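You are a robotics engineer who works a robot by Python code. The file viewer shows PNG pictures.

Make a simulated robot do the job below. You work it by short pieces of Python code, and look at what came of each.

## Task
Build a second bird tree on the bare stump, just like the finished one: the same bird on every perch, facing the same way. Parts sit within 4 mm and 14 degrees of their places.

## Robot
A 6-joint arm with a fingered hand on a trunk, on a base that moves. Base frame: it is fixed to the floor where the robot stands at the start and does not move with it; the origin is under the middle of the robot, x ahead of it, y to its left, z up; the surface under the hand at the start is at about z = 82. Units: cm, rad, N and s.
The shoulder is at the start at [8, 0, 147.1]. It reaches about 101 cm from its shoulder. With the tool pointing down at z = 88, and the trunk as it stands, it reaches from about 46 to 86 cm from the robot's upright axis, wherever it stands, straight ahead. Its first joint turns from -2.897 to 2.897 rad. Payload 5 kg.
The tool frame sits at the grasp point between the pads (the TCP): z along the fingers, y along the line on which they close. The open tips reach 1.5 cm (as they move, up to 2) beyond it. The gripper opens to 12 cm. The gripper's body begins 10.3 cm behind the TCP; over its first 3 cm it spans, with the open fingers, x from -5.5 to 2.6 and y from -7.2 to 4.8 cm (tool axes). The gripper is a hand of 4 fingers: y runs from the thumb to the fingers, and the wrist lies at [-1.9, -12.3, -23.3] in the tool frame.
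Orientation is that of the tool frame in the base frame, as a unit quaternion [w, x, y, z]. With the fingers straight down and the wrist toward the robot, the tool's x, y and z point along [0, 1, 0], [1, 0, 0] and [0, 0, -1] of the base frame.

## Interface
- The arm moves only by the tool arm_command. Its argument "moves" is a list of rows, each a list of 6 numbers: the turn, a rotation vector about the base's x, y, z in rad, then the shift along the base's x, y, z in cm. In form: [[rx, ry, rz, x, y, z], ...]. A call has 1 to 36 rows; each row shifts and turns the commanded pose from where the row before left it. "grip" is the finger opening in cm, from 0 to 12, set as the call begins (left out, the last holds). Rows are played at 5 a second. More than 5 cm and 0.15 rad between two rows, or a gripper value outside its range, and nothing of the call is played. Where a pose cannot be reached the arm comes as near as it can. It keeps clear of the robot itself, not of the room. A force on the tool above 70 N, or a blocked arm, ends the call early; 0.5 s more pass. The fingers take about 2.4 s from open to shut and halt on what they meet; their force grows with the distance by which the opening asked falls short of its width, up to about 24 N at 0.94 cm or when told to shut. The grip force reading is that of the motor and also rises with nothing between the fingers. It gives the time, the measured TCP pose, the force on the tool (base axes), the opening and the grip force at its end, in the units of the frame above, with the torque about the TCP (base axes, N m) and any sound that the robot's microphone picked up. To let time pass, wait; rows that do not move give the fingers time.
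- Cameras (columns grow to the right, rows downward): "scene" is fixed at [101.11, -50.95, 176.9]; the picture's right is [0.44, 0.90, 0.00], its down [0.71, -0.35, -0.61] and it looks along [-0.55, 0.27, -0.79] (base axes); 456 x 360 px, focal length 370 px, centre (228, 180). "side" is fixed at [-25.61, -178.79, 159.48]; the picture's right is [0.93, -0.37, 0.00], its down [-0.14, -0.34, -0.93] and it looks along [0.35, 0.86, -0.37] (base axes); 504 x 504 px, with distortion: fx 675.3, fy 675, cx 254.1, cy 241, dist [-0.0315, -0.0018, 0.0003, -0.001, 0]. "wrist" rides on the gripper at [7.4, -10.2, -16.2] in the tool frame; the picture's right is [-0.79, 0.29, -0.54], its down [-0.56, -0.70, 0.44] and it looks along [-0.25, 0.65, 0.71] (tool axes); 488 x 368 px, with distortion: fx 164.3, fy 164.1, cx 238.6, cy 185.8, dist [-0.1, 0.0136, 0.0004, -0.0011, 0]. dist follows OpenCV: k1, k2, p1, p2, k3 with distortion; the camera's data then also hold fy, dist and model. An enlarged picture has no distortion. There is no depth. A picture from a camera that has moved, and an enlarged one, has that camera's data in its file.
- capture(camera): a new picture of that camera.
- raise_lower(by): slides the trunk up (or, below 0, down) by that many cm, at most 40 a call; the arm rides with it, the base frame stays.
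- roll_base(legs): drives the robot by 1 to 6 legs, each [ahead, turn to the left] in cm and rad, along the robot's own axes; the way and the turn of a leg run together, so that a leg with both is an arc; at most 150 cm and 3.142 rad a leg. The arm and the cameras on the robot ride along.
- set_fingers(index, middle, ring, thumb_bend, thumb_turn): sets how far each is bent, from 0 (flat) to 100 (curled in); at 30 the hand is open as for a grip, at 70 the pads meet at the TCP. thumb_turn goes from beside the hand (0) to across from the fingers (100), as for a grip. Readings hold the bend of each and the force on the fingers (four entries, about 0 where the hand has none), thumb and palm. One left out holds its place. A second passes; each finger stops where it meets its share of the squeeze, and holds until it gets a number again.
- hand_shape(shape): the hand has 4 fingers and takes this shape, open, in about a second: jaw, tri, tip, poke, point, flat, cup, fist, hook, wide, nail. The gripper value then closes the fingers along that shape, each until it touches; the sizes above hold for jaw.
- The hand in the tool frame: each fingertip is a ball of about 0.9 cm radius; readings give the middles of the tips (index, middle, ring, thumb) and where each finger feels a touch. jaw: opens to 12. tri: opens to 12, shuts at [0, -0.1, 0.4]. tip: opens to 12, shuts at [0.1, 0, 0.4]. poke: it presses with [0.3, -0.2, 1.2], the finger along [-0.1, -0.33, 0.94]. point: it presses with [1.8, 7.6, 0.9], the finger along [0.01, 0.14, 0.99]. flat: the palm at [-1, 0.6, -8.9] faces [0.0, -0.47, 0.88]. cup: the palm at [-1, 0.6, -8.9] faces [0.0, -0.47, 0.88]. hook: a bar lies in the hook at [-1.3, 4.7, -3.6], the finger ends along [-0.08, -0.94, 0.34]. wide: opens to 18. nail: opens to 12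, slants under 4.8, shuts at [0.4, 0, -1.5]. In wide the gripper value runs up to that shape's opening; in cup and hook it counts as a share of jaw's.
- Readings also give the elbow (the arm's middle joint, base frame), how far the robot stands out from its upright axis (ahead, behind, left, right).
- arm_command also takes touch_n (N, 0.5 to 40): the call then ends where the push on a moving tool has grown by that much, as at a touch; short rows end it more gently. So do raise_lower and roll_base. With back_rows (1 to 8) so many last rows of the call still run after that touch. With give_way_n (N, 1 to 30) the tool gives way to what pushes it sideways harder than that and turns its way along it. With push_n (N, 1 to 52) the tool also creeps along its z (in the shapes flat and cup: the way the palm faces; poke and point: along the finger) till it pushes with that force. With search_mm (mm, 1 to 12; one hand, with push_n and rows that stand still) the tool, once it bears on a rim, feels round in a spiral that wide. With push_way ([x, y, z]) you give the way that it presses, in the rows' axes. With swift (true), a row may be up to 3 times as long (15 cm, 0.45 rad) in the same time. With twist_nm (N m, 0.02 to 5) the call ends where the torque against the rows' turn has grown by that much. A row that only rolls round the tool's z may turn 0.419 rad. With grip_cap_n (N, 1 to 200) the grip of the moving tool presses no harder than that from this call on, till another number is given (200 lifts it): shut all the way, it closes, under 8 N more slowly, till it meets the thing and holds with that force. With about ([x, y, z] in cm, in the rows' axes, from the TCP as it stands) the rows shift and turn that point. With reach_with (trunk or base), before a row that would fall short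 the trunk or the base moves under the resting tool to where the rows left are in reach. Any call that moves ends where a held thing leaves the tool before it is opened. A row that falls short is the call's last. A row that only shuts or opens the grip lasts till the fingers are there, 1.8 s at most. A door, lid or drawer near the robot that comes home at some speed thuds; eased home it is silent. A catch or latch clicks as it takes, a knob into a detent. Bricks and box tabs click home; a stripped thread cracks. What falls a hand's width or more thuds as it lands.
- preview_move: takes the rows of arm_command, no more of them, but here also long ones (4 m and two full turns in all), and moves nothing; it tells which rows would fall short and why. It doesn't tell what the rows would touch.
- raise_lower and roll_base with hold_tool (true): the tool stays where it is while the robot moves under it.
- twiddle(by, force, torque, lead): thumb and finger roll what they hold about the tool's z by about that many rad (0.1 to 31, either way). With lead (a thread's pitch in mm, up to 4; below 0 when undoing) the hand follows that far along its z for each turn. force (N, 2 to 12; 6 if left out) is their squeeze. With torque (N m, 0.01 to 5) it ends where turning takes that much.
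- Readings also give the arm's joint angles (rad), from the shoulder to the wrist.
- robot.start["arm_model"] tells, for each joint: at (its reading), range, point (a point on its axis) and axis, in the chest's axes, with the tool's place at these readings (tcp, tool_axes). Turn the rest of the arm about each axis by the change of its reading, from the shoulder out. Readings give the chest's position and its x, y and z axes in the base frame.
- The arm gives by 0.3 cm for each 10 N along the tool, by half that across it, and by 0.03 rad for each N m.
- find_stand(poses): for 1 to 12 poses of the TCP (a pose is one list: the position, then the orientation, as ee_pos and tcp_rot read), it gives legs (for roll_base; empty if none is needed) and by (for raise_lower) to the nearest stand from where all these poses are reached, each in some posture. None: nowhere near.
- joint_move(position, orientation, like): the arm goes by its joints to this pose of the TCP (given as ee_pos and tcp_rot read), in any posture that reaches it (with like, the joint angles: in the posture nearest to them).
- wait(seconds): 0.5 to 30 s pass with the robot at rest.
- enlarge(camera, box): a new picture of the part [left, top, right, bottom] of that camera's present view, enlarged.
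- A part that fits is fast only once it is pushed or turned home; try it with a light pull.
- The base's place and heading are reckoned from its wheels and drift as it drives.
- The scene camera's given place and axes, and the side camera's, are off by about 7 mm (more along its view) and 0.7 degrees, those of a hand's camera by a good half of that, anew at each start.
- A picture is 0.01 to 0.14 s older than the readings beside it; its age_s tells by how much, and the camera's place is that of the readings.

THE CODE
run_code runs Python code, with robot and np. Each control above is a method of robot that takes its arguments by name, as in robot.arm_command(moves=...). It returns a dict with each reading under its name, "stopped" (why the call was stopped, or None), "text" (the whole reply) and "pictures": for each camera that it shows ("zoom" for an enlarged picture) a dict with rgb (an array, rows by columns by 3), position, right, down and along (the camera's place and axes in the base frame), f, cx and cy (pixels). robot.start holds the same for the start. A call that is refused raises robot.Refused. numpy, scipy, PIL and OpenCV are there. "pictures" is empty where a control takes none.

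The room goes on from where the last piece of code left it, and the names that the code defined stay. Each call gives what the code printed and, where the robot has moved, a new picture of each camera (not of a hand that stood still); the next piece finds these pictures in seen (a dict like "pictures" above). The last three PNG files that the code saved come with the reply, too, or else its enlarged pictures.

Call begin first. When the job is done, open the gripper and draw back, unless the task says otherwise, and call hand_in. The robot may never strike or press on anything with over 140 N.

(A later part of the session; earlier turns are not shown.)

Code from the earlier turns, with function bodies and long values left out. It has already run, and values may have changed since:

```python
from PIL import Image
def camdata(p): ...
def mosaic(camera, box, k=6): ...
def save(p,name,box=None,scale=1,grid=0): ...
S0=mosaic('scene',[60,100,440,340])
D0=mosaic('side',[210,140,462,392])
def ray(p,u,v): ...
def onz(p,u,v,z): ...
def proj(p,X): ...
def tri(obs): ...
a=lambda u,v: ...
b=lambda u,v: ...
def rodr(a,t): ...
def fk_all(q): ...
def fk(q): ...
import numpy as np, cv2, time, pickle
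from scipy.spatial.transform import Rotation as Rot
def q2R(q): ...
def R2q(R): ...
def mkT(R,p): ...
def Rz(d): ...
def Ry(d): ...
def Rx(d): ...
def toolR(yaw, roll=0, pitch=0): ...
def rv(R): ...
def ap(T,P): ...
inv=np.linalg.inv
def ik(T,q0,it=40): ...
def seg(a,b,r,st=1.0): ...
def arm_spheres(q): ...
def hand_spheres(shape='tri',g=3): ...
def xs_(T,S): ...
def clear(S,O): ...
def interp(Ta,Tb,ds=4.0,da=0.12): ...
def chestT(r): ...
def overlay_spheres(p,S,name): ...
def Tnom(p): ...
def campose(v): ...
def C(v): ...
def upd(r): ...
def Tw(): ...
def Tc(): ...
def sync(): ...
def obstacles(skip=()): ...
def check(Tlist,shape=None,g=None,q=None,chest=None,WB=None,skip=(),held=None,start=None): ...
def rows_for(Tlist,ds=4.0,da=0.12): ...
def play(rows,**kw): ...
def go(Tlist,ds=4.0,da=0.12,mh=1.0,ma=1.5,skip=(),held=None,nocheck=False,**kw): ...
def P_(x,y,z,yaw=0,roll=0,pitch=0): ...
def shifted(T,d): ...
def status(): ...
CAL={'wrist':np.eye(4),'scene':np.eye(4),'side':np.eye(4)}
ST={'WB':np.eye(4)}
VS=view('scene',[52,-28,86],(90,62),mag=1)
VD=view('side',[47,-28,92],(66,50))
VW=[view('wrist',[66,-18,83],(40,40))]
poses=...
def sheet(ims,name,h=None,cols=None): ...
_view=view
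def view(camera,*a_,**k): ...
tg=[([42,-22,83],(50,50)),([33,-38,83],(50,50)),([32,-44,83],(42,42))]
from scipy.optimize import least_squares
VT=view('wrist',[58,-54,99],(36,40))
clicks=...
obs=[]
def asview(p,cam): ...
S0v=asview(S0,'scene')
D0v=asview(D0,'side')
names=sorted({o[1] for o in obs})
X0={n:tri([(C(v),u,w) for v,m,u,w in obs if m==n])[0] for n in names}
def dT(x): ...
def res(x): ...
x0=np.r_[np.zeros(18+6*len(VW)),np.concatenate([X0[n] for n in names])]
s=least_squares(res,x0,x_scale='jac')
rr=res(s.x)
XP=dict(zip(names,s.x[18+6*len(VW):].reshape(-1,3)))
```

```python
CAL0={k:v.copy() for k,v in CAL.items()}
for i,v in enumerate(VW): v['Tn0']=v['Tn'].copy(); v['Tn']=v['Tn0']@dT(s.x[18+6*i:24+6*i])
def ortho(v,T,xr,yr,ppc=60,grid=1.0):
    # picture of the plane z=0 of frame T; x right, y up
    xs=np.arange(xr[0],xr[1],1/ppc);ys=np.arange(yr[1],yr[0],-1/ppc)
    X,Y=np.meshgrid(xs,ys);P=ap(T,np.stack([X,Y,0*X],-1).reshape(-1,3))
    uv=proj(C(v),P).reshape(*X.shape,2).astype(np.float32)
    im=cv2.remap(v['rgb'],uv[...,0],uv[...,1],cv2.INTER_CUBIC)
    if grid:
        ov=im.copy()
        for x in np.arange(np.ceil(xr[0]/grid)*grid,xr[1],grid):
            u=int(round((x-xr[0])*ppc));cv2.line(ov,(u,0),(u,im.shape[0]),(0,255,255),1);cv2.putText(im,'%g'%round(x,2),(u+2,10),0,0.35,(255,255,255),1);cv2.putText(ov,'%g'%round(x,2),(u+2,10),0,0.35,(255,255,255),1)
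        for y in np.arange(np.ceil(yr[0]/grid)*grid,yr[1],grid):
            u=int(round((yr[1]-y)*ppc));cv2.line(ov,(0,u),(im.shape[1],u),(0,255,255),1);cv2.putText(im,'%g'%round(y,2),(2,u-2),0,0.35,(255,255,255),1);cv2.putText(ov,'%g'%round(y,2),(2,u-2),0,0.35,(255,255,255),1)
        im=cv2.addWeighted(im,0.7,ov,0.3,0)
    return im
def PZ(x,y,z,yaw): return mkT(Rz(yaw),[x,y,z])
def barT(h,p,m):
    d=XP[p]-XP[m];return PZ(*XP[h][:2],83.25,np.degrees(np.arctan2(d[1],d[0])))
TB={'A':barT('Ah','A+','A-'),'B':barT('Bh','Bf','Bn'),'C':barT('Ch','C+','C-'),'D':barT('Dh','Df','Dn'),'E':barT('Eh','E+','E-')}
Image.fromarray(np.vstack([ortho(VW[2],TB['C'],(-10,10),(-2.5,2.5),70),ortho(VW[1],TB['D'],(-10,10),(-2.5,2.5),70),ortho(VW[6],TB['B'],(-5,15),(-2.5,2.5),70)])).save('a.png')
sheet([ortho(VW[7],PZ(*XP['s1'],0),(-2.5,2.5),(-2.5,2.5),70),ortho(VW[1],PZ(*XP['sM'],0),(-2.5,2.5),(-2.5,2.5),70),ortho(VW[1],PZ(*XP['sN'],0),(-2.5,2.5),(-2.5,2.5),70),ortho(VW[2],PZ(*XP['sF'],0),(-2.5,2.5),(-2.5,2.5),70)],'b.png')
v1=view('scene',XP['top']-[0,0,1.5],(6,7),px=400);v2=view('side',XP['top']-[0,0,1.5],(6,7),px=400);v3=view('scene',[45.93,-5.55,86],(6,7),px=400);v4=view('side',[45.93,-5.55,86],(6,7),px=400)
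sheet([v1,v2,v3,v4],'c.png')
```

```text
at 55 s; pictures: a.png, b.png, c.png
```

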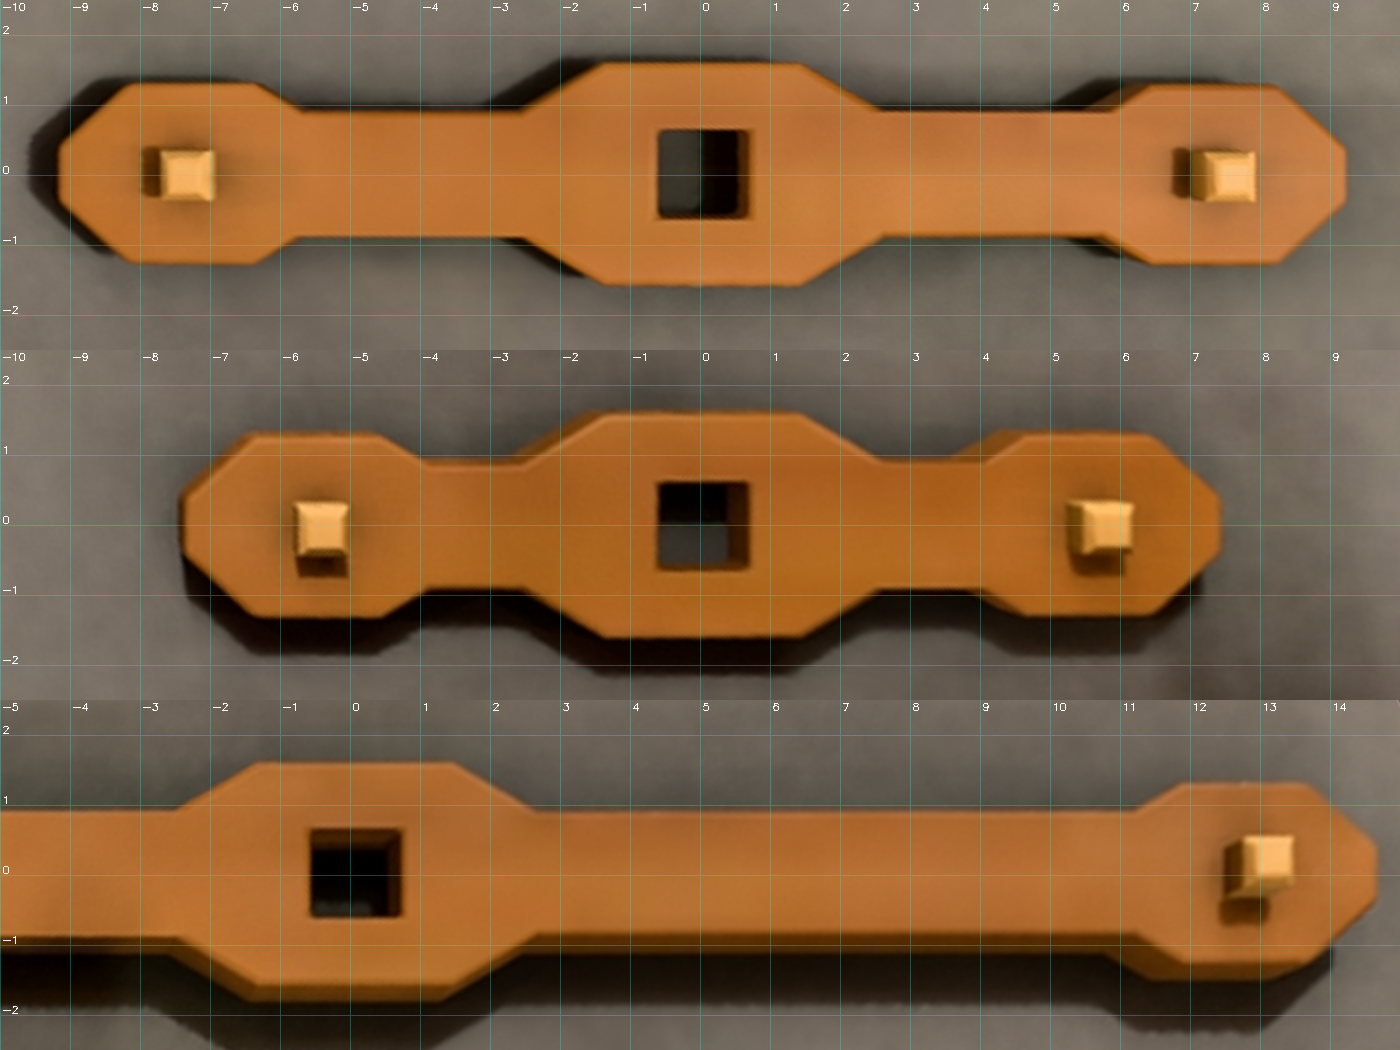

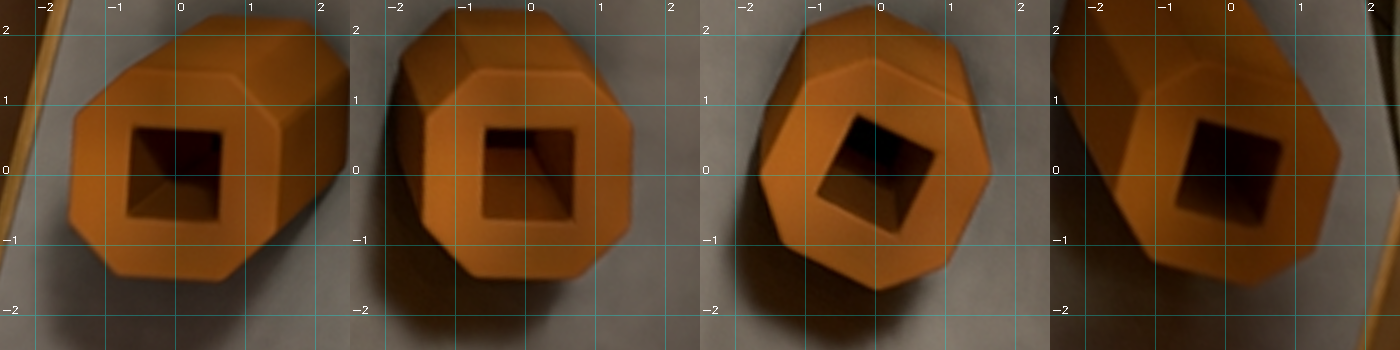

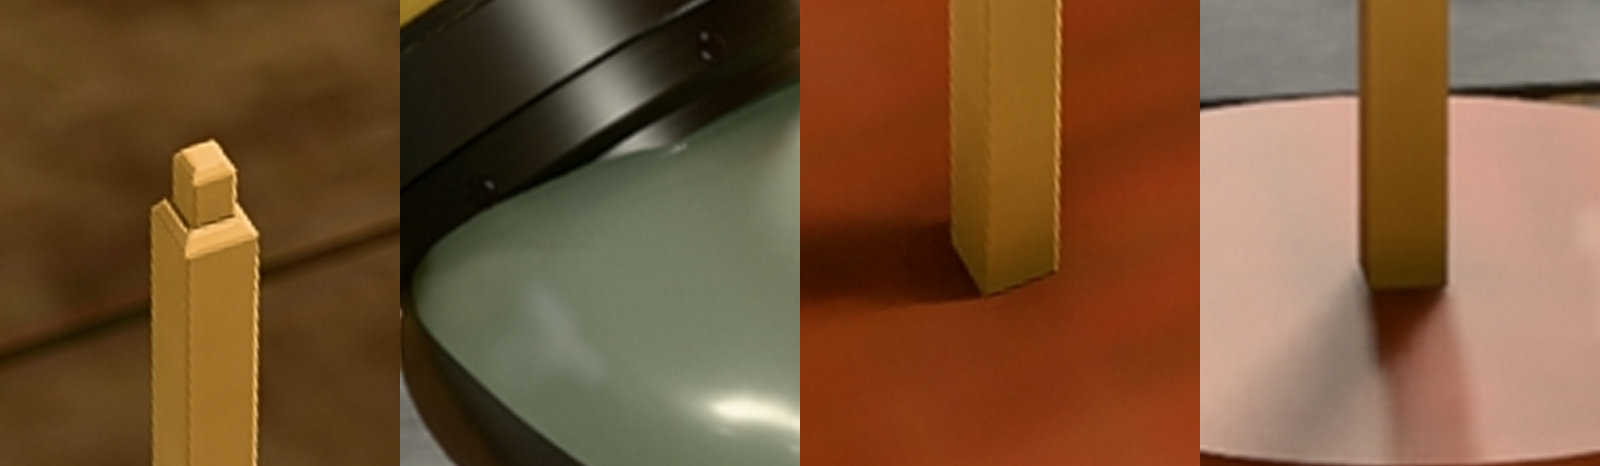

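```python
lib = r'''
from scipy.ndimage import map_coordinates, gaussian_filter
def prism(poly,z0,z1):
    poly=np.array(poly,float);A=[[0,0,1],[0,0,-1]];b=[z1,-z0];c=poly.mean(0)
    for p,q in zip(poly,np.roll(poly,-1,0)):
        n=np.array([q[1]-p[1],p[0]-q[0]]);n/=np.linalg.norm(n)
        if n@(p-c)<0:n=-n
        A.append([n[0],n[1],0]);b.append(n@p)
    return np.array(A,float),np.array(b,float)
def sq(h,cx=0,cy=0,hy=None):
    hy=hy or h; return [[cx+h,cy+hy],[cx-h,cy+hy],[cx-h,cy-hy],[cx+h,cy-hy]]
def loop(poly,z): return [([*p,z],[*q,z]) for p,q in zip(poly,list(poly[1:])+[poly[0]])]
def verts(poly,z0,z1): return [([*p,z0],[*p,z1]) for p in poly]
def mkmodel(E,conv,sph=None,st=0.18):
    P=[];D=[]
    for a_,b_ in E:
        a_=np.array(a_,float);b_=np.array(b_,float);L=np.linalg.norm(b_-a_);n=max(2,int(round(min(L,3)/st+max(0,L-3)/st/2)))
        m=min(0.12,L*0.25)/L
        for t in np.linspace(m,1-m,n): P.append(a_+(b_-a_)*t);D.append((b_-a_)/L)
    return {'P':np.array(P),'D':np.array(D),'conv':conv,'sph':np.zeros((0,4)) if sph is None else sph,'E':E}
GEO={'tb':1.2,'hs':3.6,'pegh':0.8,'bw':1.1,'bh':1.5}
def bar_model(L):
    t=GEO['tb']
    h=[(1.4,1.6),(2.6,.9),(L-1.5,.9),(L-.9,1.3),(L+.9,1.3),(L+1.9,.36)]
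    poly=h+[(x,-y) for x,y in h[::-1]]+[(-x,-y) for x,y in h]+[(-x,y) for x,y in h[::-1]]
    E=loop(poly,t)+loop(poly,0)+verts(poly,0,t)+loop(sq(.65),t)
    conv=[prism([(1.4,1.6),(2.6,.9),(2.6,-.9),(1.4,-1.6),(-1.4,-1.6),(-2.6,-.9),(-2.6,.9),(-1.4,1.6)],0,t),prism(sq(L,0,0,.9),0,t)]
    for s_ in(1,-1):
        pad=[(s_*x,y) for x,y in h[2:]]+[(s_*x,-y) for x,y in h[:1:-1]]
        conv+=[prism(pad,0,t),prism(sq(.35,s_*L),t,t+GEO['pegh']-.1)]
        E+=verts(sq(.35,s_*L),t,t+GEO['pegh']-.12)+loop(sq(.35,s_*L),t+GEO['pegh']-.12)
    return mkmodel(E,conv,st=0.25)
OCT=[(1.5,.75),(.75,1.5),(-.75,1.5),(-1.5,.75),(-1.5,-.75),(-.75,-1.5),(.75,-1.5),(1.5,-.75)]
def spacer_model():
    h=GEO['hs'];return mkmodel(loop(OCT,h)+loop(OCT,0)+verts(OCT,0,h)+loop(sq(.65),h),[prism(OCT,0,h)])
def post_model(H,z0=0):
    # origin: top of the stump; H: shoulder height
    E=verts(sq(.6),z0,H-.15)+loop(sq(.6),H-.15)+verts(sq(.35),H,H+GEO['pegh']-.12)+loop(sq(.35),H+GEO['pegh']-.12)+loop(sq(.23),H+GEO['pegh'])
    if z0==0:E+=loop(sq(.6),0)
    return mkmodel(E,[prism(sq(.6),0,H-.15),prism(sq(.35),H-.2,H+GEO['pegh']-.1)],st=0.2)
def blocked(P,o,conv,sph,eps=0.02):
    d=o-P;L=np.linalg.norm(d,axis=1);d=d/L[:,None];out=np.zeros(len(P),bool)
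    for A,b_ in conv:
        num=(b_-eps)[None]-P@A.T;den=d@A.T
        with np.errstate(divide='ignore',invalid='ignore'): t=num/den
        tin=np.where(den<0,t,-1e9).max(1);tout=np.where(den>0,t,1e9).min(1)
        out|=(tout>np.maximum(tin,0))
    if len(sph):
        w=sph[None,:,:3]-P[:,None];t=np.clip((w*d[:,None]).sum(2),0,L[:,None]-5)
        out|=(np.linalg.norm(w-t[...,None]*d[:,None],axis=2)<sph[None,:,3]).any(1)
    return out
def visible(M,T,c,v,occ=()):
    o=c['position'];vis=~blocked(M['P'],ap(inv(T),o),M['conv'],M['sph']);Pw=ap(T,M['P'])
    for M2,T2 in occ:
        Ti=inv(T2);vis&=~blocked(ap(Ti,Pw),ap(Ti,o),M2['conv'],M2['sph'])
    if v.get('hand') is not None: vis&=~blocked(Pw,o,[],v['hand'])
    uv=proj(c,Pw);h,w=v['rgb'].shape[:2]
    vis&=(uv[:,0]>3)&(uv[:,0]<w-4)&(uv[:,1]>3)&(uv[:,1]<h-4)&((Pw-o)@c['along']>1)
    return vis
def featimg(v):
    if 'F' not in v:
        im=v['rgb'].astype(np.float32);v['F']=gaussian_filter(np.sqrt(im+8)*16,(0.7,0.7,0));v['bad']=cv2.dilate((im.sum(2)==0).astype(np.uint8),np.ones((7,7),np.uint8))
    return v['F']
def measure(M,T,v,rng,occ=(),c=None,thr=1.5):
    c=c or C(v);vis=visible(M,T,c,v,occ);idx=np.where(vis)[0]
    if len(idx)==0: return None
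    Pw=ap(T,M['P'][idx]);Dw=M['D'][idx]@T[:3,:3].T
    uv=proj(c,Pw);t=(proj(c,Pw+0.05*Dw)-uv)/0.05;sc=c['f']/((Pw-c['position'])@c['along']);tl=np.linalg.norm(t,axis=1);t/=tl[:,None]+1e-9
    n=np.stack([-t[:,1],t[:,0]],1);R=max(2.0,rng*np.median(sc));ss=np.arange(-R-1,R+1.01,0.5);F=featimg(v)
    prof=0
    for k in(-1.5,0,1.5):
        Q=uv[:,None]+n[:,None]*ss[None,:,None]+t[:,None]*k
        prof=prof+np.stack([map_coordinates(F[...,ch],[Q[...,1],Q[...,0]],order=1,mode='nearest') for ch in range(3)],-1)/3
    g=np.linalg.norm(prof[:,2:]-prof[:,:-2],axis=2);s1=ss[1:-1]
    pk=np.zeros_like(g,bool);pk[:,1:-1]=(g[:,1:-1]>=g[:,:-2])&(g[:,1:-1]>g[:,2:])
    score=np.sqrt(g)*pk*np.exp(-0.5*(s1/(0.7*R))**2)[None]
    j=np.clip(score.argmax(1),1,len(s1)-2);ii=np.arange(len(j));g0,g1,g2=g[ii,j-1],g[ii,j],g[ii,j+1]
    off=s1[j]+0.5*np.clip(0.5*(g0-g2)/(g0-2*g1+g2-1e-9),-1,1)
    ok=(score.max(1)>0)&(g1>thr)&(tl>0.3*sc)&(v['bad'][uv[:,1].astype(int),uv[:,0].astype(int)]==0)
    w=np.clip(g1/6,0.25,1)
    return {'i':idx[ok],'q':(uv+n*off[:,None])[ok],'n':n[ok],'w':w[ok],'sc':sc[ok],'nvis':len(idx)}
def eres(M,T,c,m): return ((proj(c,ap(T,M['P'][m['i']]))-m['q'])*m['n']).sum(1)/m['sc']
def fit(M,T,views,dof='xyr',rngs=(0.4,0.25,0.15,0.1,0.07),occ=(),prior=None,verbose=True,piv=None):
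    # dof letters: x y z (world shifts) a b r (turn about world x y z)
    ix=['xyzabr'.index(k) for k in dof];T=T.copy();Ti=T.copy();cs=[C(v) for v in views]
    pv=np.zeros(3) if piv is None else np.array(piv,float)
    def app(T,x):
        e=np.zeros(6);e[ix]=x;R=Rot.from_rotvec(e[3:]).as_matrix();p=ap(T,pv);return mkT(R@T[:3,:3],R@(T[:3,3]-p)+p+e[:3])
    for rng in rngs:
        ms=[measure(M,T,v,rng,occ,c) for v,c in zip(views,cs)]
        def f(x):
            T2=app(T,x);R=[eres(M,T2,c,m)*m['w'] for c,m in zip(cs,ms) if m is not None]
            if prior is not None: R.append(0.05*np.r_[(ap(T2,pv)-ap(Ti,pv))/prior[0],rv(T2[:3,:3]@Ti[:3,:3].T)/prior[1]])
            return np.concatenate(R)
        s=least_squares(f,np.zeros(len(ix)),loss='cauchy',f_scale=max(rng/4,0.02));T=app(T,s.x)
    info=[]
    for c,m,v in zip(cs,ms,views):
        if m is None or len(m['i'])==0: info.append('-');continue
        e=np.abs(eres(M,T,c,m));info.append('%s %d/%d'%(v['cam'][:2],(e<0.04).sum(),m['nvis']))
    if verbose: print('  fit',pstr(T),'moved',ap(T,pv)-ap(Ti,pv),np.degrees(rv(T[:3,:3]@Ti[:3,:3].T)),info)
    return T
def yawof(T): return np.degrees(np.arctan2(T[1,0],T[0,0]))
def pstr(T): return '[%.2f %.2f %.2f] yaw %.1f tilt(%.1f %.1f)'%(*T[:3,3],yawof(T),np.degrees(T[0,2]),np.degrees(T[1,2]))
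def draw(v,items,center=None,size=None,px=420,occ=True):
    c=C(v);im=v['rgb']
    if center is None: x0=y0=0;k=px/im.shape[0];W,H=int(im.shape[1]*k),px
    else:
        if np.isscalar(size): size=(size,size)
        u=proj(c,center);sc=c['f']/((np.array(center)-c['position'])@c['along']);k=px/(size[1]*sc);x0=u[0]-size[0]*sc/2;y0=u[1]-size[1]*sc/2;W,H=int(px*size[0]/size[1]),px
    out=cv2.warpAffine(im,np.array([[k,0,-k*x0],[0,k,-k*y0]]),(W,H),flags=cv2.INTER_CUBIC)
    for j,(M,T) in enumerate(items):
        vis=visible(M,T,c,v,[it for i,it in enumerate(items) if i!=j] if occ else ())
        for u in (proj(c,ap(T,M['P'][vis]))-[x0,y0])*k: cv2.circle(out,(int(u[0]*16),int(u[1]*16)),14,[(0,255,255),(255,0,255),(0,255,0)][j%3],-1,cv2.LINE_AA,4)
    return out
'''
open('lib3.py','w').write(lib); exec(lib)
# re-take fixed views is not possible without the arm in them; VS, VD were taken earlier
LB={'B':12.8,'A':11.0,'E':9.15,'C':7.33,'D':5.5}
PARTS={}
for k in LB: PARTS[k]=shifted(TB[k],[0,0,-1.22])
for k,y in {'s1':-3,'sM':0,'sN':-26,'sF':-14,'sC':10}.items(): PARTS[k]=PZ(*XP[k][:2],81.95,y)
MOD={k:(bar_model(LB[k]) if k in LB else spacer_model()) for k in PARTS}
for k in PARTS:
    print(k,end='');PARTS[k]=fit(MOD[k],PARTS[k],VW+[VS,VD],dof='xyzr',rngs=(0.25,0.15,0.1,0.07))
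sheet([draw(v,[(MOD[k],PARTS[k])],PARTS[k][:3,3]+[0,0,1.5],sz,330) for k,v,sz in [('sC',VS,6),('sC',VD,6),('s1',VD,6),('s1',VS,6),('C',VD,(12,6)),('B',VD,(12,6))]],'a.png',cols=4)
```

```text
B  fit [40.08 -24.08 81.99] yaw -15.1 tilt(0.0 0.0) moved [-0.06 -0.05 -0.04] [ 0.   0.  -0.3] ['wr 85/136', 'wr 55/107', 'wr 60/125', 'wr 87/301', 'wr 87/135', 'wr 182/425', 'wr 59/426', 'wr 32/236', 'sc 205/436', 'si 167/428']
A  fit [24.99 -47.59 82.04] yaw 75.3 tilt(0.0 0.0) moved [-0.03 -0.04  0.01] [0.   0.   0.02] ['-', '-', '-', '-', '-', 'wr 57/127', 'wr 287/424', 'wr 279/407', 'sc 240/417', 'si 181/277']
E  fit [80.01 -15.31 82.01] yaw 75.3 tilt(0.0 0.0) moved [ 0.03  0.01 -0.02] [0.   0.   0.09] ['wr 254/334', 'wr 272/391', 'wr 298/369', 'wr 256/364', 'wr 252/385', '-', '-', '-', 'sc 289/387', 'si 67/369']
C  fit [63.83 -11.08 81.94] yaw 79.2 tilt(0.0 0.0) moved [-0.    0.03 -0.09] [0.   0.   0.02] ['wr 199/370', 'wr 195/375', 'wr 261/359', 'wr 207/370', 'wr 209/358', '-', '-', '-', 'sc 265/369', 'si 195/344']
D  fit [68.03 -27.49 82.13] yaw -23.4 tilt(0.0 0.0) moved [ 0.02 -0.03  0.1 ] [ 0.    0.   -0.02] ['wr 277/333', 'wr 230/340', 'wr 237/331', 'wr 243/339', 'wr 226/330', 'wr 145/220', '-', '-', 'sc 240/336', 'si 70/326']
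s1  fit [18.67 -51.63 81.85] yaw -3.1 tilt(0.0 0.0) moved [-0.01  0.01 -0.1 ] [ 0.    0.   -0.11] ['-', '-', '-', '-', '-', '-', 'wr 153/203', 'wr 172/204', 'sc 134/205', 'si 64/129']
sM  fit [65.86 -33.39 81.86] yaw -2.3 tilt(0.0 0.0) moved [ 0.03 -0.01 -0.09] [ 0.    0.   -2.28] ['wr 148/203', 'wr 132/204', 'wr 124/203', 'wr 144/203', 'wr 159/203', 'wr 26/42', '-', '-', 'sc 151/204', 'si 102/202']
sN  fit [60.26 -32.19 81.91] yaw -25.9 tilt(0.0 0.0) moved [ 0.02  0.02 -0.04] [0.  0.  0.1] ['wr 148/202', 'wr 93/204', 'wr 107/174', 'wr 147/203', 'wr 137/187', 'wr 78/204', '-', '-', 'sc 157/195', 'si 73/204']
sF  fit [74.15 -35.50 81.91] yaw -15.0 tilt(0.0 0.0) moved [ 0.08  0.01 -0.04] [ 0.    0.   -0.95] ['wr 149/203', 'wr 128/176', 'wr 98/186', 'wr 119/171', 'wr 36/58', '-', '-', '-', 'sc 157/204', 'si 40/202']
sC  fit [84.80 -1.91 81.81] yaw 8.1 tilt(0.0 0.0) moved [ 0.09  0.   -0.14] [ 0.    0.   -1.92] ['-', 'wr 60/150', '-', '-', 'wr 17/60', '-', '-', '-', 'sc 73/203', 'si 68/203']
at 55 s; pictures: a.png
```

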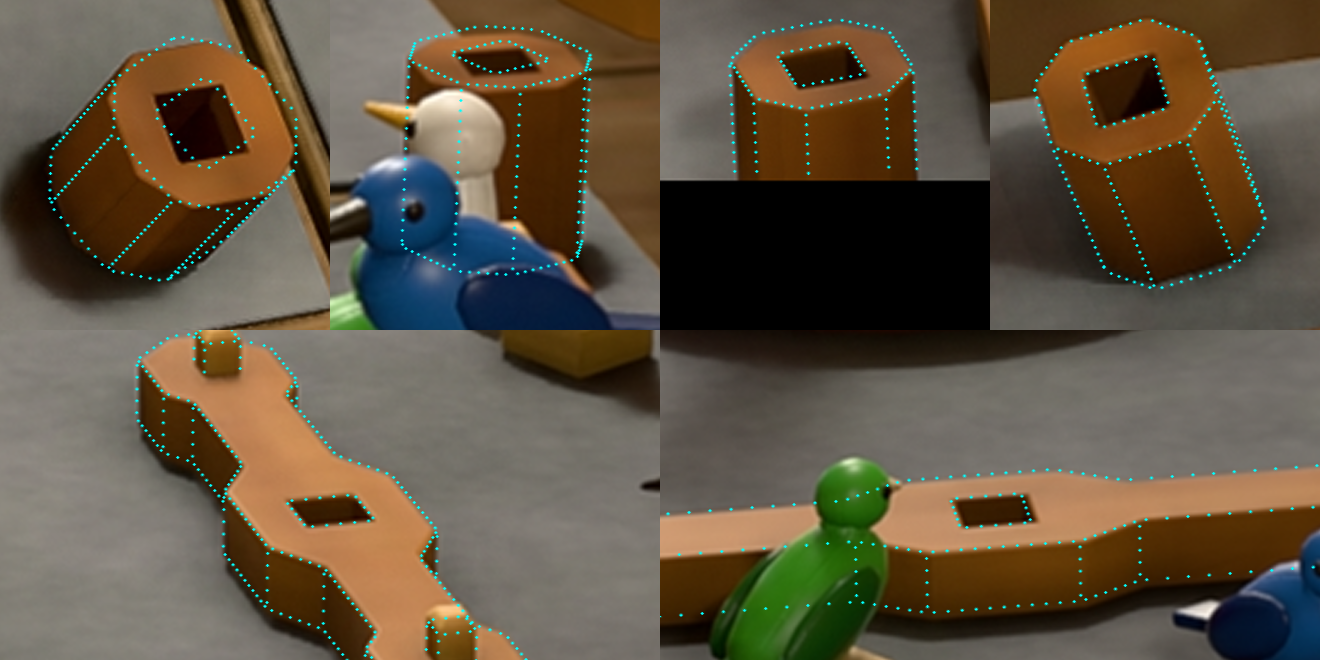

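```python
GEO['hs']=3.5
MOD={k:(bar_model(LB[k]) if k in LB else spacer_model()) for k in PARTS}
PARTS['sC']=fit(MOD['sC'],PZ(84.75,-1.9,82,-17),VW+[VS,VD],dof='xyr')
VS=view('scene',[52,-28,86],(90,62)) if False else VS
keys=list(PARTS);views=VW+[VS,VD]
for k in keys: PARTS[k][2,3]=82.0
def param_model(k,g):
    # cheap deformation of the sample points for size parameters
    P=MOD[k]['P'].copy()
    if k in LB:
        t=GEO['tb'];z=P[:,2].copy();P[:,2]=np.where(z<=t+1e-6,z*(t+g[0])/t,z+g[0]+g[2]*(z-t)/0.68)
        P[:,0]+=np.sign(P[:,0])*(np.abs(P[:,0])>LB[k]-1.55)*g[3+list(LB).index(k)]
    else: P[:,2]*=(GEO['hs']+g[1])/GEO['hs']
    return {'P':P}
xw=s.x[:18+6*len(VW)].copy()
xx=np.r_[xw,np.zeros(8),82.0,np.concatenate([[*PARTS[k][:2,3],yawof(PARTS[k])] for k in keys])]
nv=18+6*len(VW)
def unpack(x):
    for i,c in enumerate(['wrist','scene','side']): CAL[c]=dT(x[6*i:6*i+6])
    for i,v in enumerate(VW): v['Tn']=v['Tn0']@dT(x[18+6*i:24+6*i])
    for j,k in enumerate(keys): PARTS[k]=PZ(*x[nv+9+3*j:nv+11+3*j],x[nv+8],x[nv+11+3*j])
for rng in(0.2,0.12,0.08):
    unpack(xx);ms={}
    for k in keys:
        Mk=dict(MOD[k],P=param_model(k,xx[nv:nv+8])['P'])
        for i,v in enumerate(views):
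            m=measure(Mk,PARTS[k],v,rng)
            if m is not None and len(m['i'])>20: ms[k,i]=m
    def f(x):
        unpack(x);cs=[C(v) for v in views];PM={k:param_model(k,x[nv:nv+8]) for k in keys}
        e=np.concatenate([eres(PM[k],PARTS[k],cs[i],m)*m['w'] for (k,i),m in ms.items()])/0.03
        e=np.sign(e)*np.sqrt(np.log1p(e**2))/3
        E=x[18:nv].reshape(-1,6)
        return np.r_[e,x[0:3]/0.4,x[3:6]/0.007,(E[:,:3]/0.08).ravel(),(E[:,3:]/0.0025).ravel()]
    s2=least_squares(f,xx,x_scale='jac',max_nfev=12);xx=s2.x
unpack(xx)
print(xx[:18].reshape(3,6)*[1,1,1,57.3,57.3,57.3]);print(xx[18:nv].reshape(-1,6)*[1,1,1,57.3,57.3,57.3]);print('geo',xx[nv:nv+9])
for k in keys: print(k,pstr(PARTS[k]))
for v in VW:
    Tt=campose(v)@inv(CAL['wrist'])@inv(inv(VW[7]['Tm'])@VW[7]['Tn0'])
    print(Tt[:3,3]-v['Tc'][:3,3],np.degrees(rv(Tt[:3,:3]@v['Tc'][:3,:3].T)))
```

```text
fit [84.74 -1.92 82.00] yaw -14.6 tilt(0.0 0.0) moved [-0.01 -0.02  0.  ] [0.  0.  2.4] ['-', 'wr 104/146', '-', '-', 'wr 28/57', '-', '-', '-', 'sc 90/203', 'si 66/202']
[[-0.22  0.1  -0.08 -0.31 -0.04  0.03]
 [-0.57  0.14 -0.06 -0.95 -0.06 -0.12]
 [ 0.1   0.66 -1.69  0.25 -0.7  -0.03]]
[[ 0.09 -0.14 -0.12 -0.   -0.06  0.11]
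 [-0.05  0.07  0.06  0.06 -0.01 -0.01]
 [-0.09 -0.04  0.08 -0.02 -0.05  0.07]
 [ 0.02 -0.03 -0.09  0.02  0.01 -0.01]
 [-0.04 -0.05 -0.1   0.01 -0.15  0.03]
 [ 0.01  0.04  0.05 -0.04  0.05  0.01]
 [ 0.02  0.1  -0.01 -0.1   0.04 -0.08]
 [ 0.03  0.06  0.12  0.03  0.17 -0.12]]
geo [ 0.09  0.01  0.06 -0.   -0.01  0.02  0.03  0.04 81.5 ]
B [40.04 -24.17 81.50] yaw -14.8 tilt(0.0 -0.0)
A [24.73 -47.85 81.50] yaw 75.3 tilt(0.0 0.0)
E [80.19 -15.29 81.50] yaw 75.2 tilt(0.0 0.0)
C [63.90 -11.02 81.50] yaw 79.2 tilt(0.0 0.0)
D [68.12 -27.56 81.50] yaw -23.3 tilt(0.0 -0.0)
s1 [18.35 -51.96 81.50] yaw -3.2 tilt(0.0 -0.0)
sM [65.93 -33.49 81.50] yaw -1.8 tilt(0.0 -0.0)
sN [60.28 -32.29 81.50] yaw -26.2 tilt(0.0 -0.0)
sF [74.29 -35.63 81.50] yaw -14.8 tilt(0.0 -0.0)
sC [84.99 -1.82 81.50] yaw -15.3 tilt(0.0 -0.0)
[0.14 0.04 0.11] [ 0.08 -0.03  0.07]
[ 0.16  0.02 -0.02] [ 0.05 -0.17 -0.04]
[ 0.14 -0.05 -0.04] [-0.05  0.06  0.06]
[-0.01 -0.07  0.06] [ 0.17  0.02 -0.  ]
[-0.02  0.03  0.05] [-0.01 -0.12 -0.16]
[-0.2  -0.37 -0.23] [-0.03 -0.01  0.06]
[-0.05 -0.12  0.12] [-0.09 -0.1   0.03]
[-0.02 -0.12  0.1 ] [-0.45  0.11  0.01]
at 55 s; pictures: none, as the robot has not moved
```

```python
xx=np.r_[xw,np.zeros(8),82.0,xx[nv+9:],1.0];xx[nv]=0.08
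for j,k in enumerate(keys):
    n={'A':'Ah','B':'Bh','C':'Ch','D':'Dh','E':'Eh'}.get(k,k);xx[nv+9+3*j:nv+11+3*j]=XP[n][:2]
def pm(k,x):
    P=param_model(k,x[nv:nv+8])['P'];P[:,:2]*=x[-1];return {'P':P}
Hn=inv(VW[7]['Tm'])@VW[7]['Tn0']
for rng in(0.2,0.12,0.08,0.08):
    unpack(xx);ms={}
    for k in keys:
        Mk=dict(MOD[k],P=pm(k,xx)['P'])
        for i,v in enumerate(views):
            m=measure(Mk,PARTS[k],v,rng)
            if m is not None and len(m['i'])>20: ms[k,i]=m
    def f(x):
        unpack(x);cs=[C(v) for v in views];PM={k:pm(k,x) for k in keys}
        e=np.concatenate([eres(PM[k],PARTS[k],cs[i],m)*m['w'] for (k,i),m in ms.items()])/0.03
        e=np.sign(e)*np.sqrt(np.log1p(e**2))/6
        E=x[18:nv].reshape(-1,6)
        return np.r_[e,x[0:3]/0.4,x[3:6]/0.007,x[6:9]/0.8,x[12:15]/0.8,(E[:,:3]/0.06).ravel(),(E[:,3:]/0.002).ravel()]
    s2=least_squares(f,xx,x_scale='jac',max_nfev=12);xx=s2.x
unpack(xx)
print(xx[:18].reshape(3,6)*[1,1,1,57.3,57.3,57.3]);print(xx[18:nv].reshape(-1,6)*[1,1,1,57.3,57.3,57.3]);print('geo',xx[nv:nv+9],'scale %.4f'%xx[-1])
for k in keys: print(k,pstr(PARTS[k]))
for v in VW:
    Tt=v['Tn']@inv(Hn)
    print(Tt[:3,3]-v['Tc'][:3,3],np.degrees(rv(Tt[:3,:3]@v['Tc'][:3,:3].T)))
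```

```text
[[-0.13 -0.   -0.2  -0.35 -0.04  0.05]
 [-0.41 -0.09  0.5  -0.93 -0.1  -0.08]
 [ 0.11  0.05 -0.1   0.23 -0.66 -0.03]]
[[ 0.04 -0.01 -0.02 -0.05  0.07  0.01]
 [-0.03  0.03  0.05  0.   -0.06 -0.01]
 [-0.03  0.    0.   -0.04 -0.04  0.05]
 [ 0.03 -0.02 -0.03  0.03  0.03 -0.02]
 [ 0.01 -0.02 -0.03  0.02 -0.04 -0.01]
 [-0.    0.02 -0.   -0.06  0.   -0.03]
 [ 0.   -0.   -0.    0.01  0.02  0.01]
 [-0.02 -0.01  0.03  0.06  0.02  0.02]]
geo [ 0.08 -0.03  0.06  0.04  0.01  0.03  0.04  0.05 82.15] scale 0.9882
B [40.16 -24.12 82.15] yaw -14.8 tilt(0.0 -0.0)
A [24.98 -47.57 82.15] yaw 75.2 tilt(0.0 0.0)
E [79.93 -15.35 82.15] yaw 75.2 tilt(0.0 0.0)
C [63.81 -11.11 82.15] yaw 79.2 tilt(0.0 0.0)
D [67.98 -27.49 82.15] yaw -23.4 tilt(0.0 -0.0)
s1 [18.66 -51.63 82.15] yaw -3.3 tilt(0.0 -0.0)
sM [65.81 -33.36 82.15] yaw -1.8 tilt(0.0 -0.0)
sN [60.22 -32.17 82.15] yaw -26.3 tilt(0.0 -0.0)
sF [74.08 -35.48 82.15] yaw -14.7 tilt(0.0 -0.0)
sC [84.69 -2.03 82.15] yaw -15.1 tilt(0.0 -0.0)
[ 0.09 -0.07 -0.02] [-0.09 -0.04  0.06]
[0.15 0.04 0.  ] [ 0.01 -0.11 -0.05]
[ 0.07 -0.1   0.03] [-0.08  0.08  0.07]
[-0.   -0.12  0.02] [ 0.14  0.03 -0.  ]
[-0.12 -0.02  0.04] [-0.07 -0.03 -0.17]
[-0.17 -0.32 -0.2 ] [0.03 0.01 0.09]
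[ 0.06 -0.04  0.16] [-0.01 -0.22  0.04]
[0.08 0.01 0.13] [-0.29 -0.02 -0.01]
at 55 s; pictures: none, as the robot has not moved
```

```python
GEO.update(tb=1.3,hs=3.5,pegh=0.85);LB={'B':12.7,'A':10.9,'E':9.1,'C':7.3,'D':5.5}
MOD={k:(bar_model(LB[k]) if k in LB else spacer_model()) for k in PARTS}
xx[nv:nv+8]=0;xx[-1]=1
for rng in(0.15,0.1,0.08):
    unpack(xx);ms={}
    for k in keys:
        for i,v in enumerate(views):
            m=measure(MOD[k],PARTS[k],v,rng)
            if m is not None and len(m['i'])>20: ms[k,i]=m
    def f(x):
        unpack(x);cs=[C(v) for v in views]
        e=np.concatenate([eres(MOD[k],PARTS[k],cs[i],m)*m['w'] for (k,i),m in ms.items()])/0.03
        e=np.sign(e)*np.sqrt(np.log1p(e**2))/6
        E=x[18:nv].reshape(-1,6)
        return np.r_[e,x[0:3]/0.4,x[3:6]/0.007,x[6:9]/0.8,x[12:15]/0.8,(E[:,:3]/0.04).ravel(),(E[:,3:]/0.0015).ravel(),x[nv:nv+8],x[-1]-1]
    s2=least_squares(f,xx,x_scale='jac',max_nfev=12);xx=s2.x
unpack(xx)
print(xx[:18].reshape(3,6)*[1,1,1,57.3,57.3,57.3]);print(xx[18:nv].reshape(-1,6)*[1,1,1,57.3,57.3,57.3]);print('z',xx[nv+8])
for k in keys: print(k,pstr(PARTS[k]))
ZT=xx[nv+8]
print(tri([(C(S0v),*b(511,78)),(C(D0v),352,91)]));print(tri([(C(S0v),*b(441,452)),(C(D0v),350,597)]))
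MP=post_model(25.0)
TP=fit(MP,PZ(45.93,-5.55,85.5,-15),VW+[VS,VD],dof='xyr')
sheet([draw(v,[(MP,TP)],TP[:3,3]+[0,0,z],5,400) for v,z in [(VS,24.5),(VD,24.5),(VS,0.5),(VD,0.5)]],'a.png')
```

```text
[[-0.21  0.01 -0.16 -0.38  0.03  0.04]
 [-0.57 -0.06  0.28 -0.97 -0.03 -0.06]
 [-0.07  0.33 -0.61  0.25 -0.62 -0.01]]
[[ 0.02 -0.02 -0.02 -0.    0.05  0.03]
 [-0.02  0.02  0.03 -0.   -0.05 -0.01]
 [-0.02 -0.    0.01 -0.   -0.04  0.06]
 [ 0.02 -0.02 -0.02  0.03  0.03 -0.01]
 [-0.   -0.02 -0.04  0.03 -0.1   0.03]
 [-0.    0.02  0.   -0.05  0.01 -0.03]
 [ 0.    0.02 -0.   -0.05  0.01 -0.03]
 [ 0.    0.01  0.03  0.03  0.08 -0.03]]
z 81.89738618577391
B [40.13 -24.13 81.90] yaw -14.9 tilt(0.0 -0.0)
A [24.88 -47.65 81.90] yaw 75.2 tilt(0.0 0.0)
E [80.04 -15.36 81.90] yaw 75.1 tilt(0.0 0.0)
C [63.85 -11.09 81.90] yaw 79.1 tilt(0.0 0.0)
D [68.03 -27.53 81.90] yaw -23.4 tilt(0.0 -0.0)
s1 [18.53 -51.72 81.90] yaw -3.1 tilt(0.0 -0.0)
sM [65.85 -33.43 81.90] yaw -2.1 tilt(0.0 -0.0)
sN [60.24 -32.23 81.90] yaw -26.3 tilt(0.0 -0.0)
sF [74.15 -35.56 81.90] yaw -14.9 tilt(0.0 -0.0)
sC [84.84 -1.97 81.90] yaw -15.6 tilt(0.0 -0.0)
(array([ 45.95,  -5.61, 111.43]), [array([-0.1,  0.3]), array([-0.2, -0.2])])
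(array([46.08, -5.44, 85.45]), [array([ 0.2, -1. ]), array([0.8, 0.7])])
  fit [46.00 -5.56 85.50] yaw -15.4 tilt(0.0 0.0) moved [ 0.07 -0.01  0.  ] [ 0.    0.   -0.39] ['wr 36/50', 'wr 8/9', '-', '-', 'wr 77/77', '-', '-', '-', 'sc 190/236', 'si 232/275']
at 55 s; pictures: a.png
```

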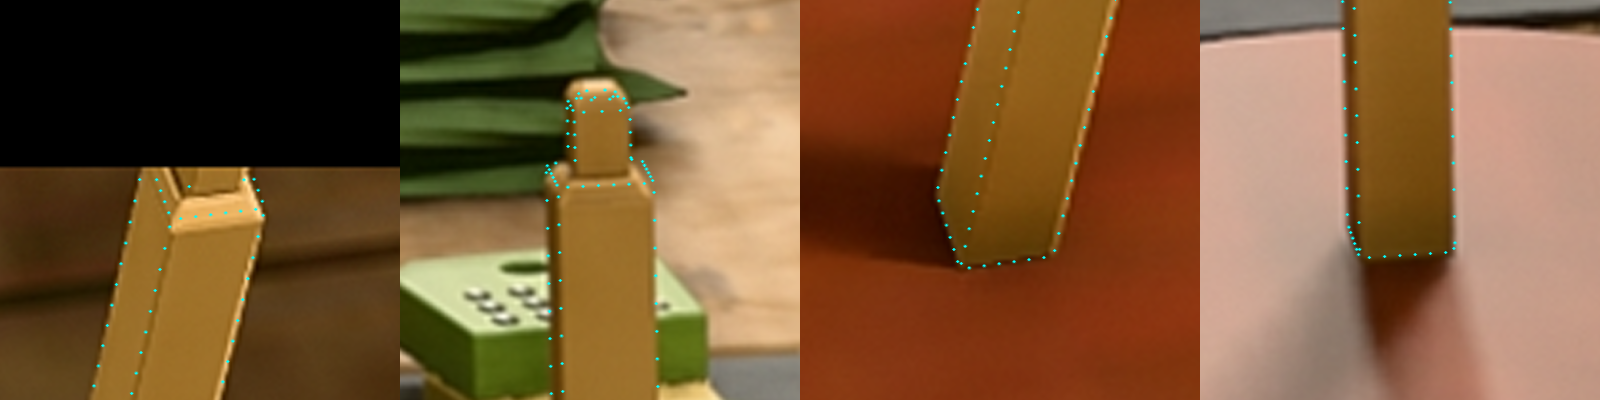

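```python
VT['Tn']=VT['Tn0']=VT['Tn']@dT(xx[18+6*7:24+6*7])
order=['B','A','E','C','D']
c0=tri([(C(S0v),*a(300,530)),(C(D0v),1148,355)])[0];print(c0)
def tree_items(x,y,yaw,z0,pitch):
    it=[]
    for i,k in enumerate(order):
        it.append((MOD[k],PZ(x,y,z0+pitch*i,yaw+90*((i+1)%2))));it.append((MOD['s1'],PZ(x,y,z0+pitch*i+1.3,yaw)))
    return it
it=tree_items(c0[0],c0[1],0,85.5,5.0)
sheet([draw(VT,it,px=900),draw(VD,it,[c0[0],c0[1],98],(30,36),px=900)],'a.png')
```

```text
[ 58.59 -54.77 111.47]
at 55 s; pictures: a.png
```

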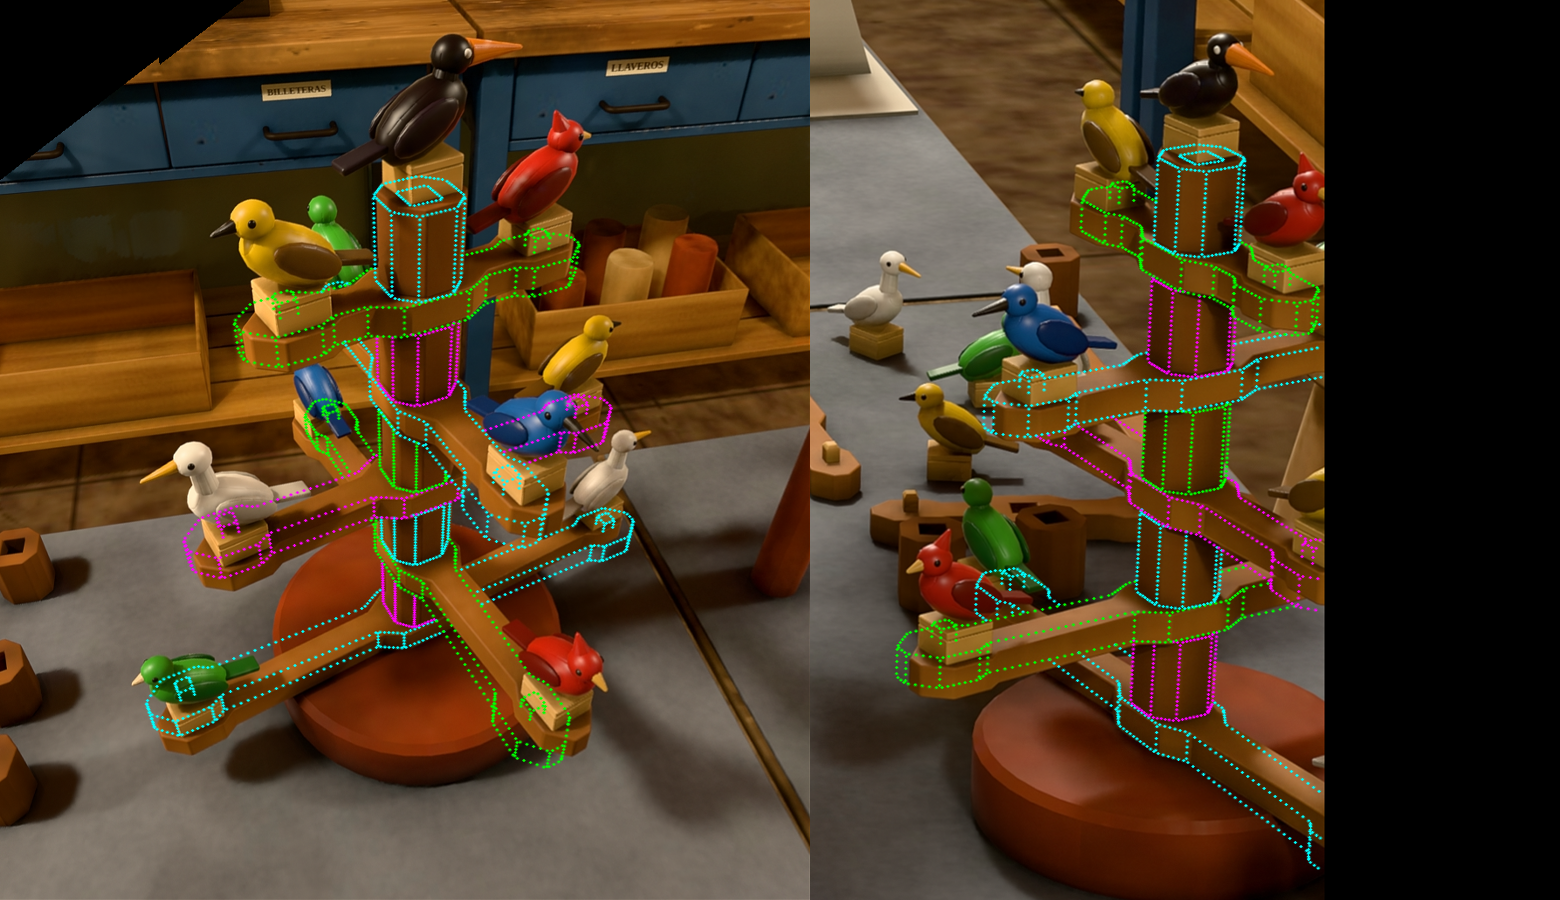

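```python
VD2=view('side',[58.6,-54.8,98],(32,38))
it=tree_items(58.6,-54.8,6,85.5,4.95)
new=[]
for j,(M,T) in enumerate(it):
    print(j,end='');new.append((M,fit(M,T,[VT,VS,VD2],dof='xyzr',occ=[x for i,x in enumerate(it) if i!=j],rngs=(0.5,0.3,0.2,0.1,0.07))))
sheet([draw(VT,new,px=900),draw(VD2,new,px=900)],'a.png')
```

```text
0  fit [58.45 -54.90 85.52] yaw 95.0 tilt(0.0 0.0) moved [-0.15 -0.1   0.02] [ 0.    0.   -0.96] ['wr 227/350', 'sc 291/366', 'si 197/357']
1  fit [58.44 -54.90 86.94] yaw 4.4 tilt(0.0 0.0) moved [-0.16 -0.1   0.14] [ 0.    0.   -1.56] ['wr 45/69', 'sc 20/25', 'si 73/119']
2  fit [58.46 -54.88 90.54] yaw 5.1 tilt(0.0 0.0) moved [-0.14 -0.08  0.09] [ 0.    0.   -0.89] ['wr 232/340', 'sc 141/186', 'si 228/333']
3  fit [58.48 -54.87 91.96] yaw 4.0 tilt(0.0 0.0) moved [-0.12 -0.07  0.21] [ 0.    0.   -1.99] ['wr 87/109', 'sc 24/30', 'si 73/113']
4  fit [58.44 -54.89 95.57] yaw 95.0 tilt(0.0 0.0) moved [-0.16 -0.09  0.17] [ 0.    0.   -0.96] ['wr 179/317', 'sc 253/337', 'si 209/267']
5  fit [58.47 -54.87 96.98] yaw 7.0 tilt(0.0 0.0) moved [-0.13 -0.07  0.28] [0. 0. 1.] ['wr 70/77', 'sc 21/30', 'si 77/108']
6  fit [58.45 -54.88 100.60] yaw 5.0 tilt(0.0 0.0) moved [-0.15 -0.08  0.25] [ 0.    0.   -1.03] ['wr 164/248', 'sc 204/282', 'si 197/306']
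7  fit [58.46 -54.87 102.03] yaw 6.0 tilt(0.0 0.0) moved [-0.14 -0.07  0.38] [ 0.  0. -0.] ['wr 86/111', 'sc 51/74', 'si 77/113']
8  fit [58.44 -54.88 105.64] yaw 95.1 tilt(0.0 0.0) moved [-0.16 -0.08  0.34] [ 0.    0.   -0.91] ['wr 171/288', 'sc 216/290', 'si 195/287']
9  fit [58.50 -54.86 106.99] yaw 2.9 tilt(0.0 0.0) moved [-0.1  -0.06  0.39] [ 0.   0.  -3.1] ['wr 146/202', 'sc 150/207', 'si 95/203']
at 55 s; pictures: a.png
```

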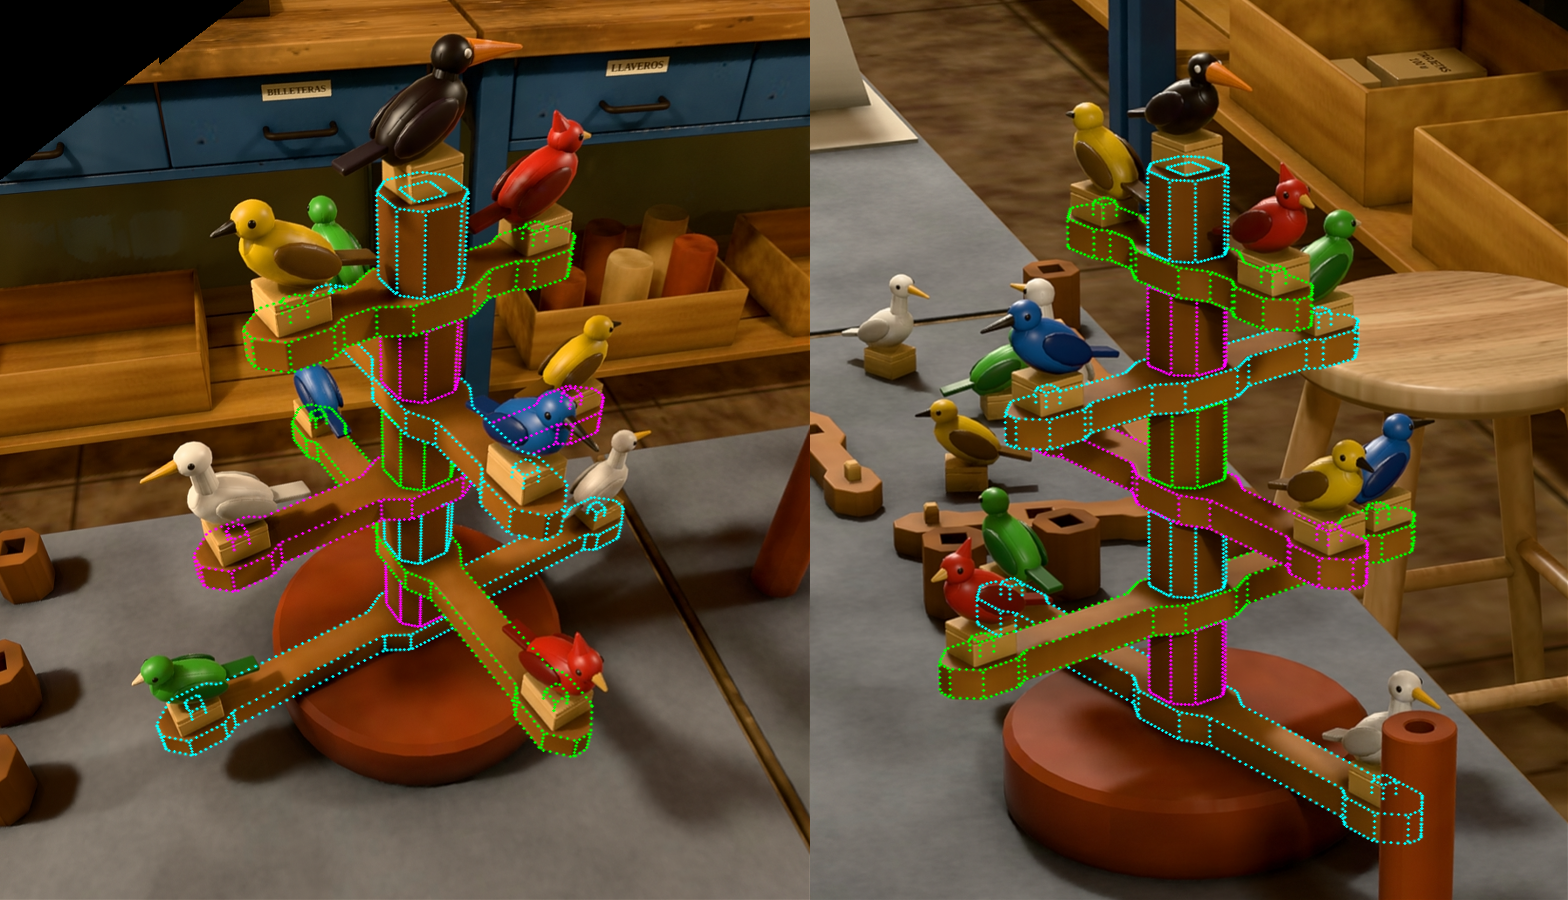

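```python
GEO.update(tb=1.4,hs=3.6);MOD={k:(bar_model(LB[k]) if k in LB else spacer_model()) for k in PARTS}
for k in PARTS: PARTS[k][2,3]=81.8
def vert(T,off=0): # frame with x along the bird, y up
    R=T[:3,:3]@np.array([[1,0,0],[0,0,-1],[0,1,0.]]);return mkT(R,T[:3,3]+T[:3,1]*off)
def perch(c,yaw,layer,az,z0=86.83): 
    L=LB[order[layer]];return PZ(c[0]+L*np.cos(np.radians(yaw+az)),c[1]+L*np.sin(np.radians(yaw+az)),z0+5.03*layer,yaw+az)
cT=[58.45,-54.88]
L_=[(VT,perch(cT,5,4,90)),(VT,PZ(*cT,110.55,-85)),(VT,perch(cT,5,4,-90)),(VT,perch(cT,5,2,90)),(VD2,perch(cT,5,3,180)),(VD2,perch(cT,5,1,180)),(VD2,perch(cT,5,3,0)),(VT,perch(cT,5,0,90))]
sheet([ortho(v,vert(T),(-4.5,4.5),(-1,6.5),44) for v,T in L_],'a.png',cols=4)
sheet([ortho(v,shifted(T,[0,0,z]),(-2.5,2.5),(-2.5,2.5),70,0.5) for (v,T),z in [(L_[0],0),(L_[0],1.5),((VS,L_[1][1]),0),((VS,L_[1][1]),1.5)]],'b.png')
```

```text
at 55 s; pictures: a.png, b.png
```

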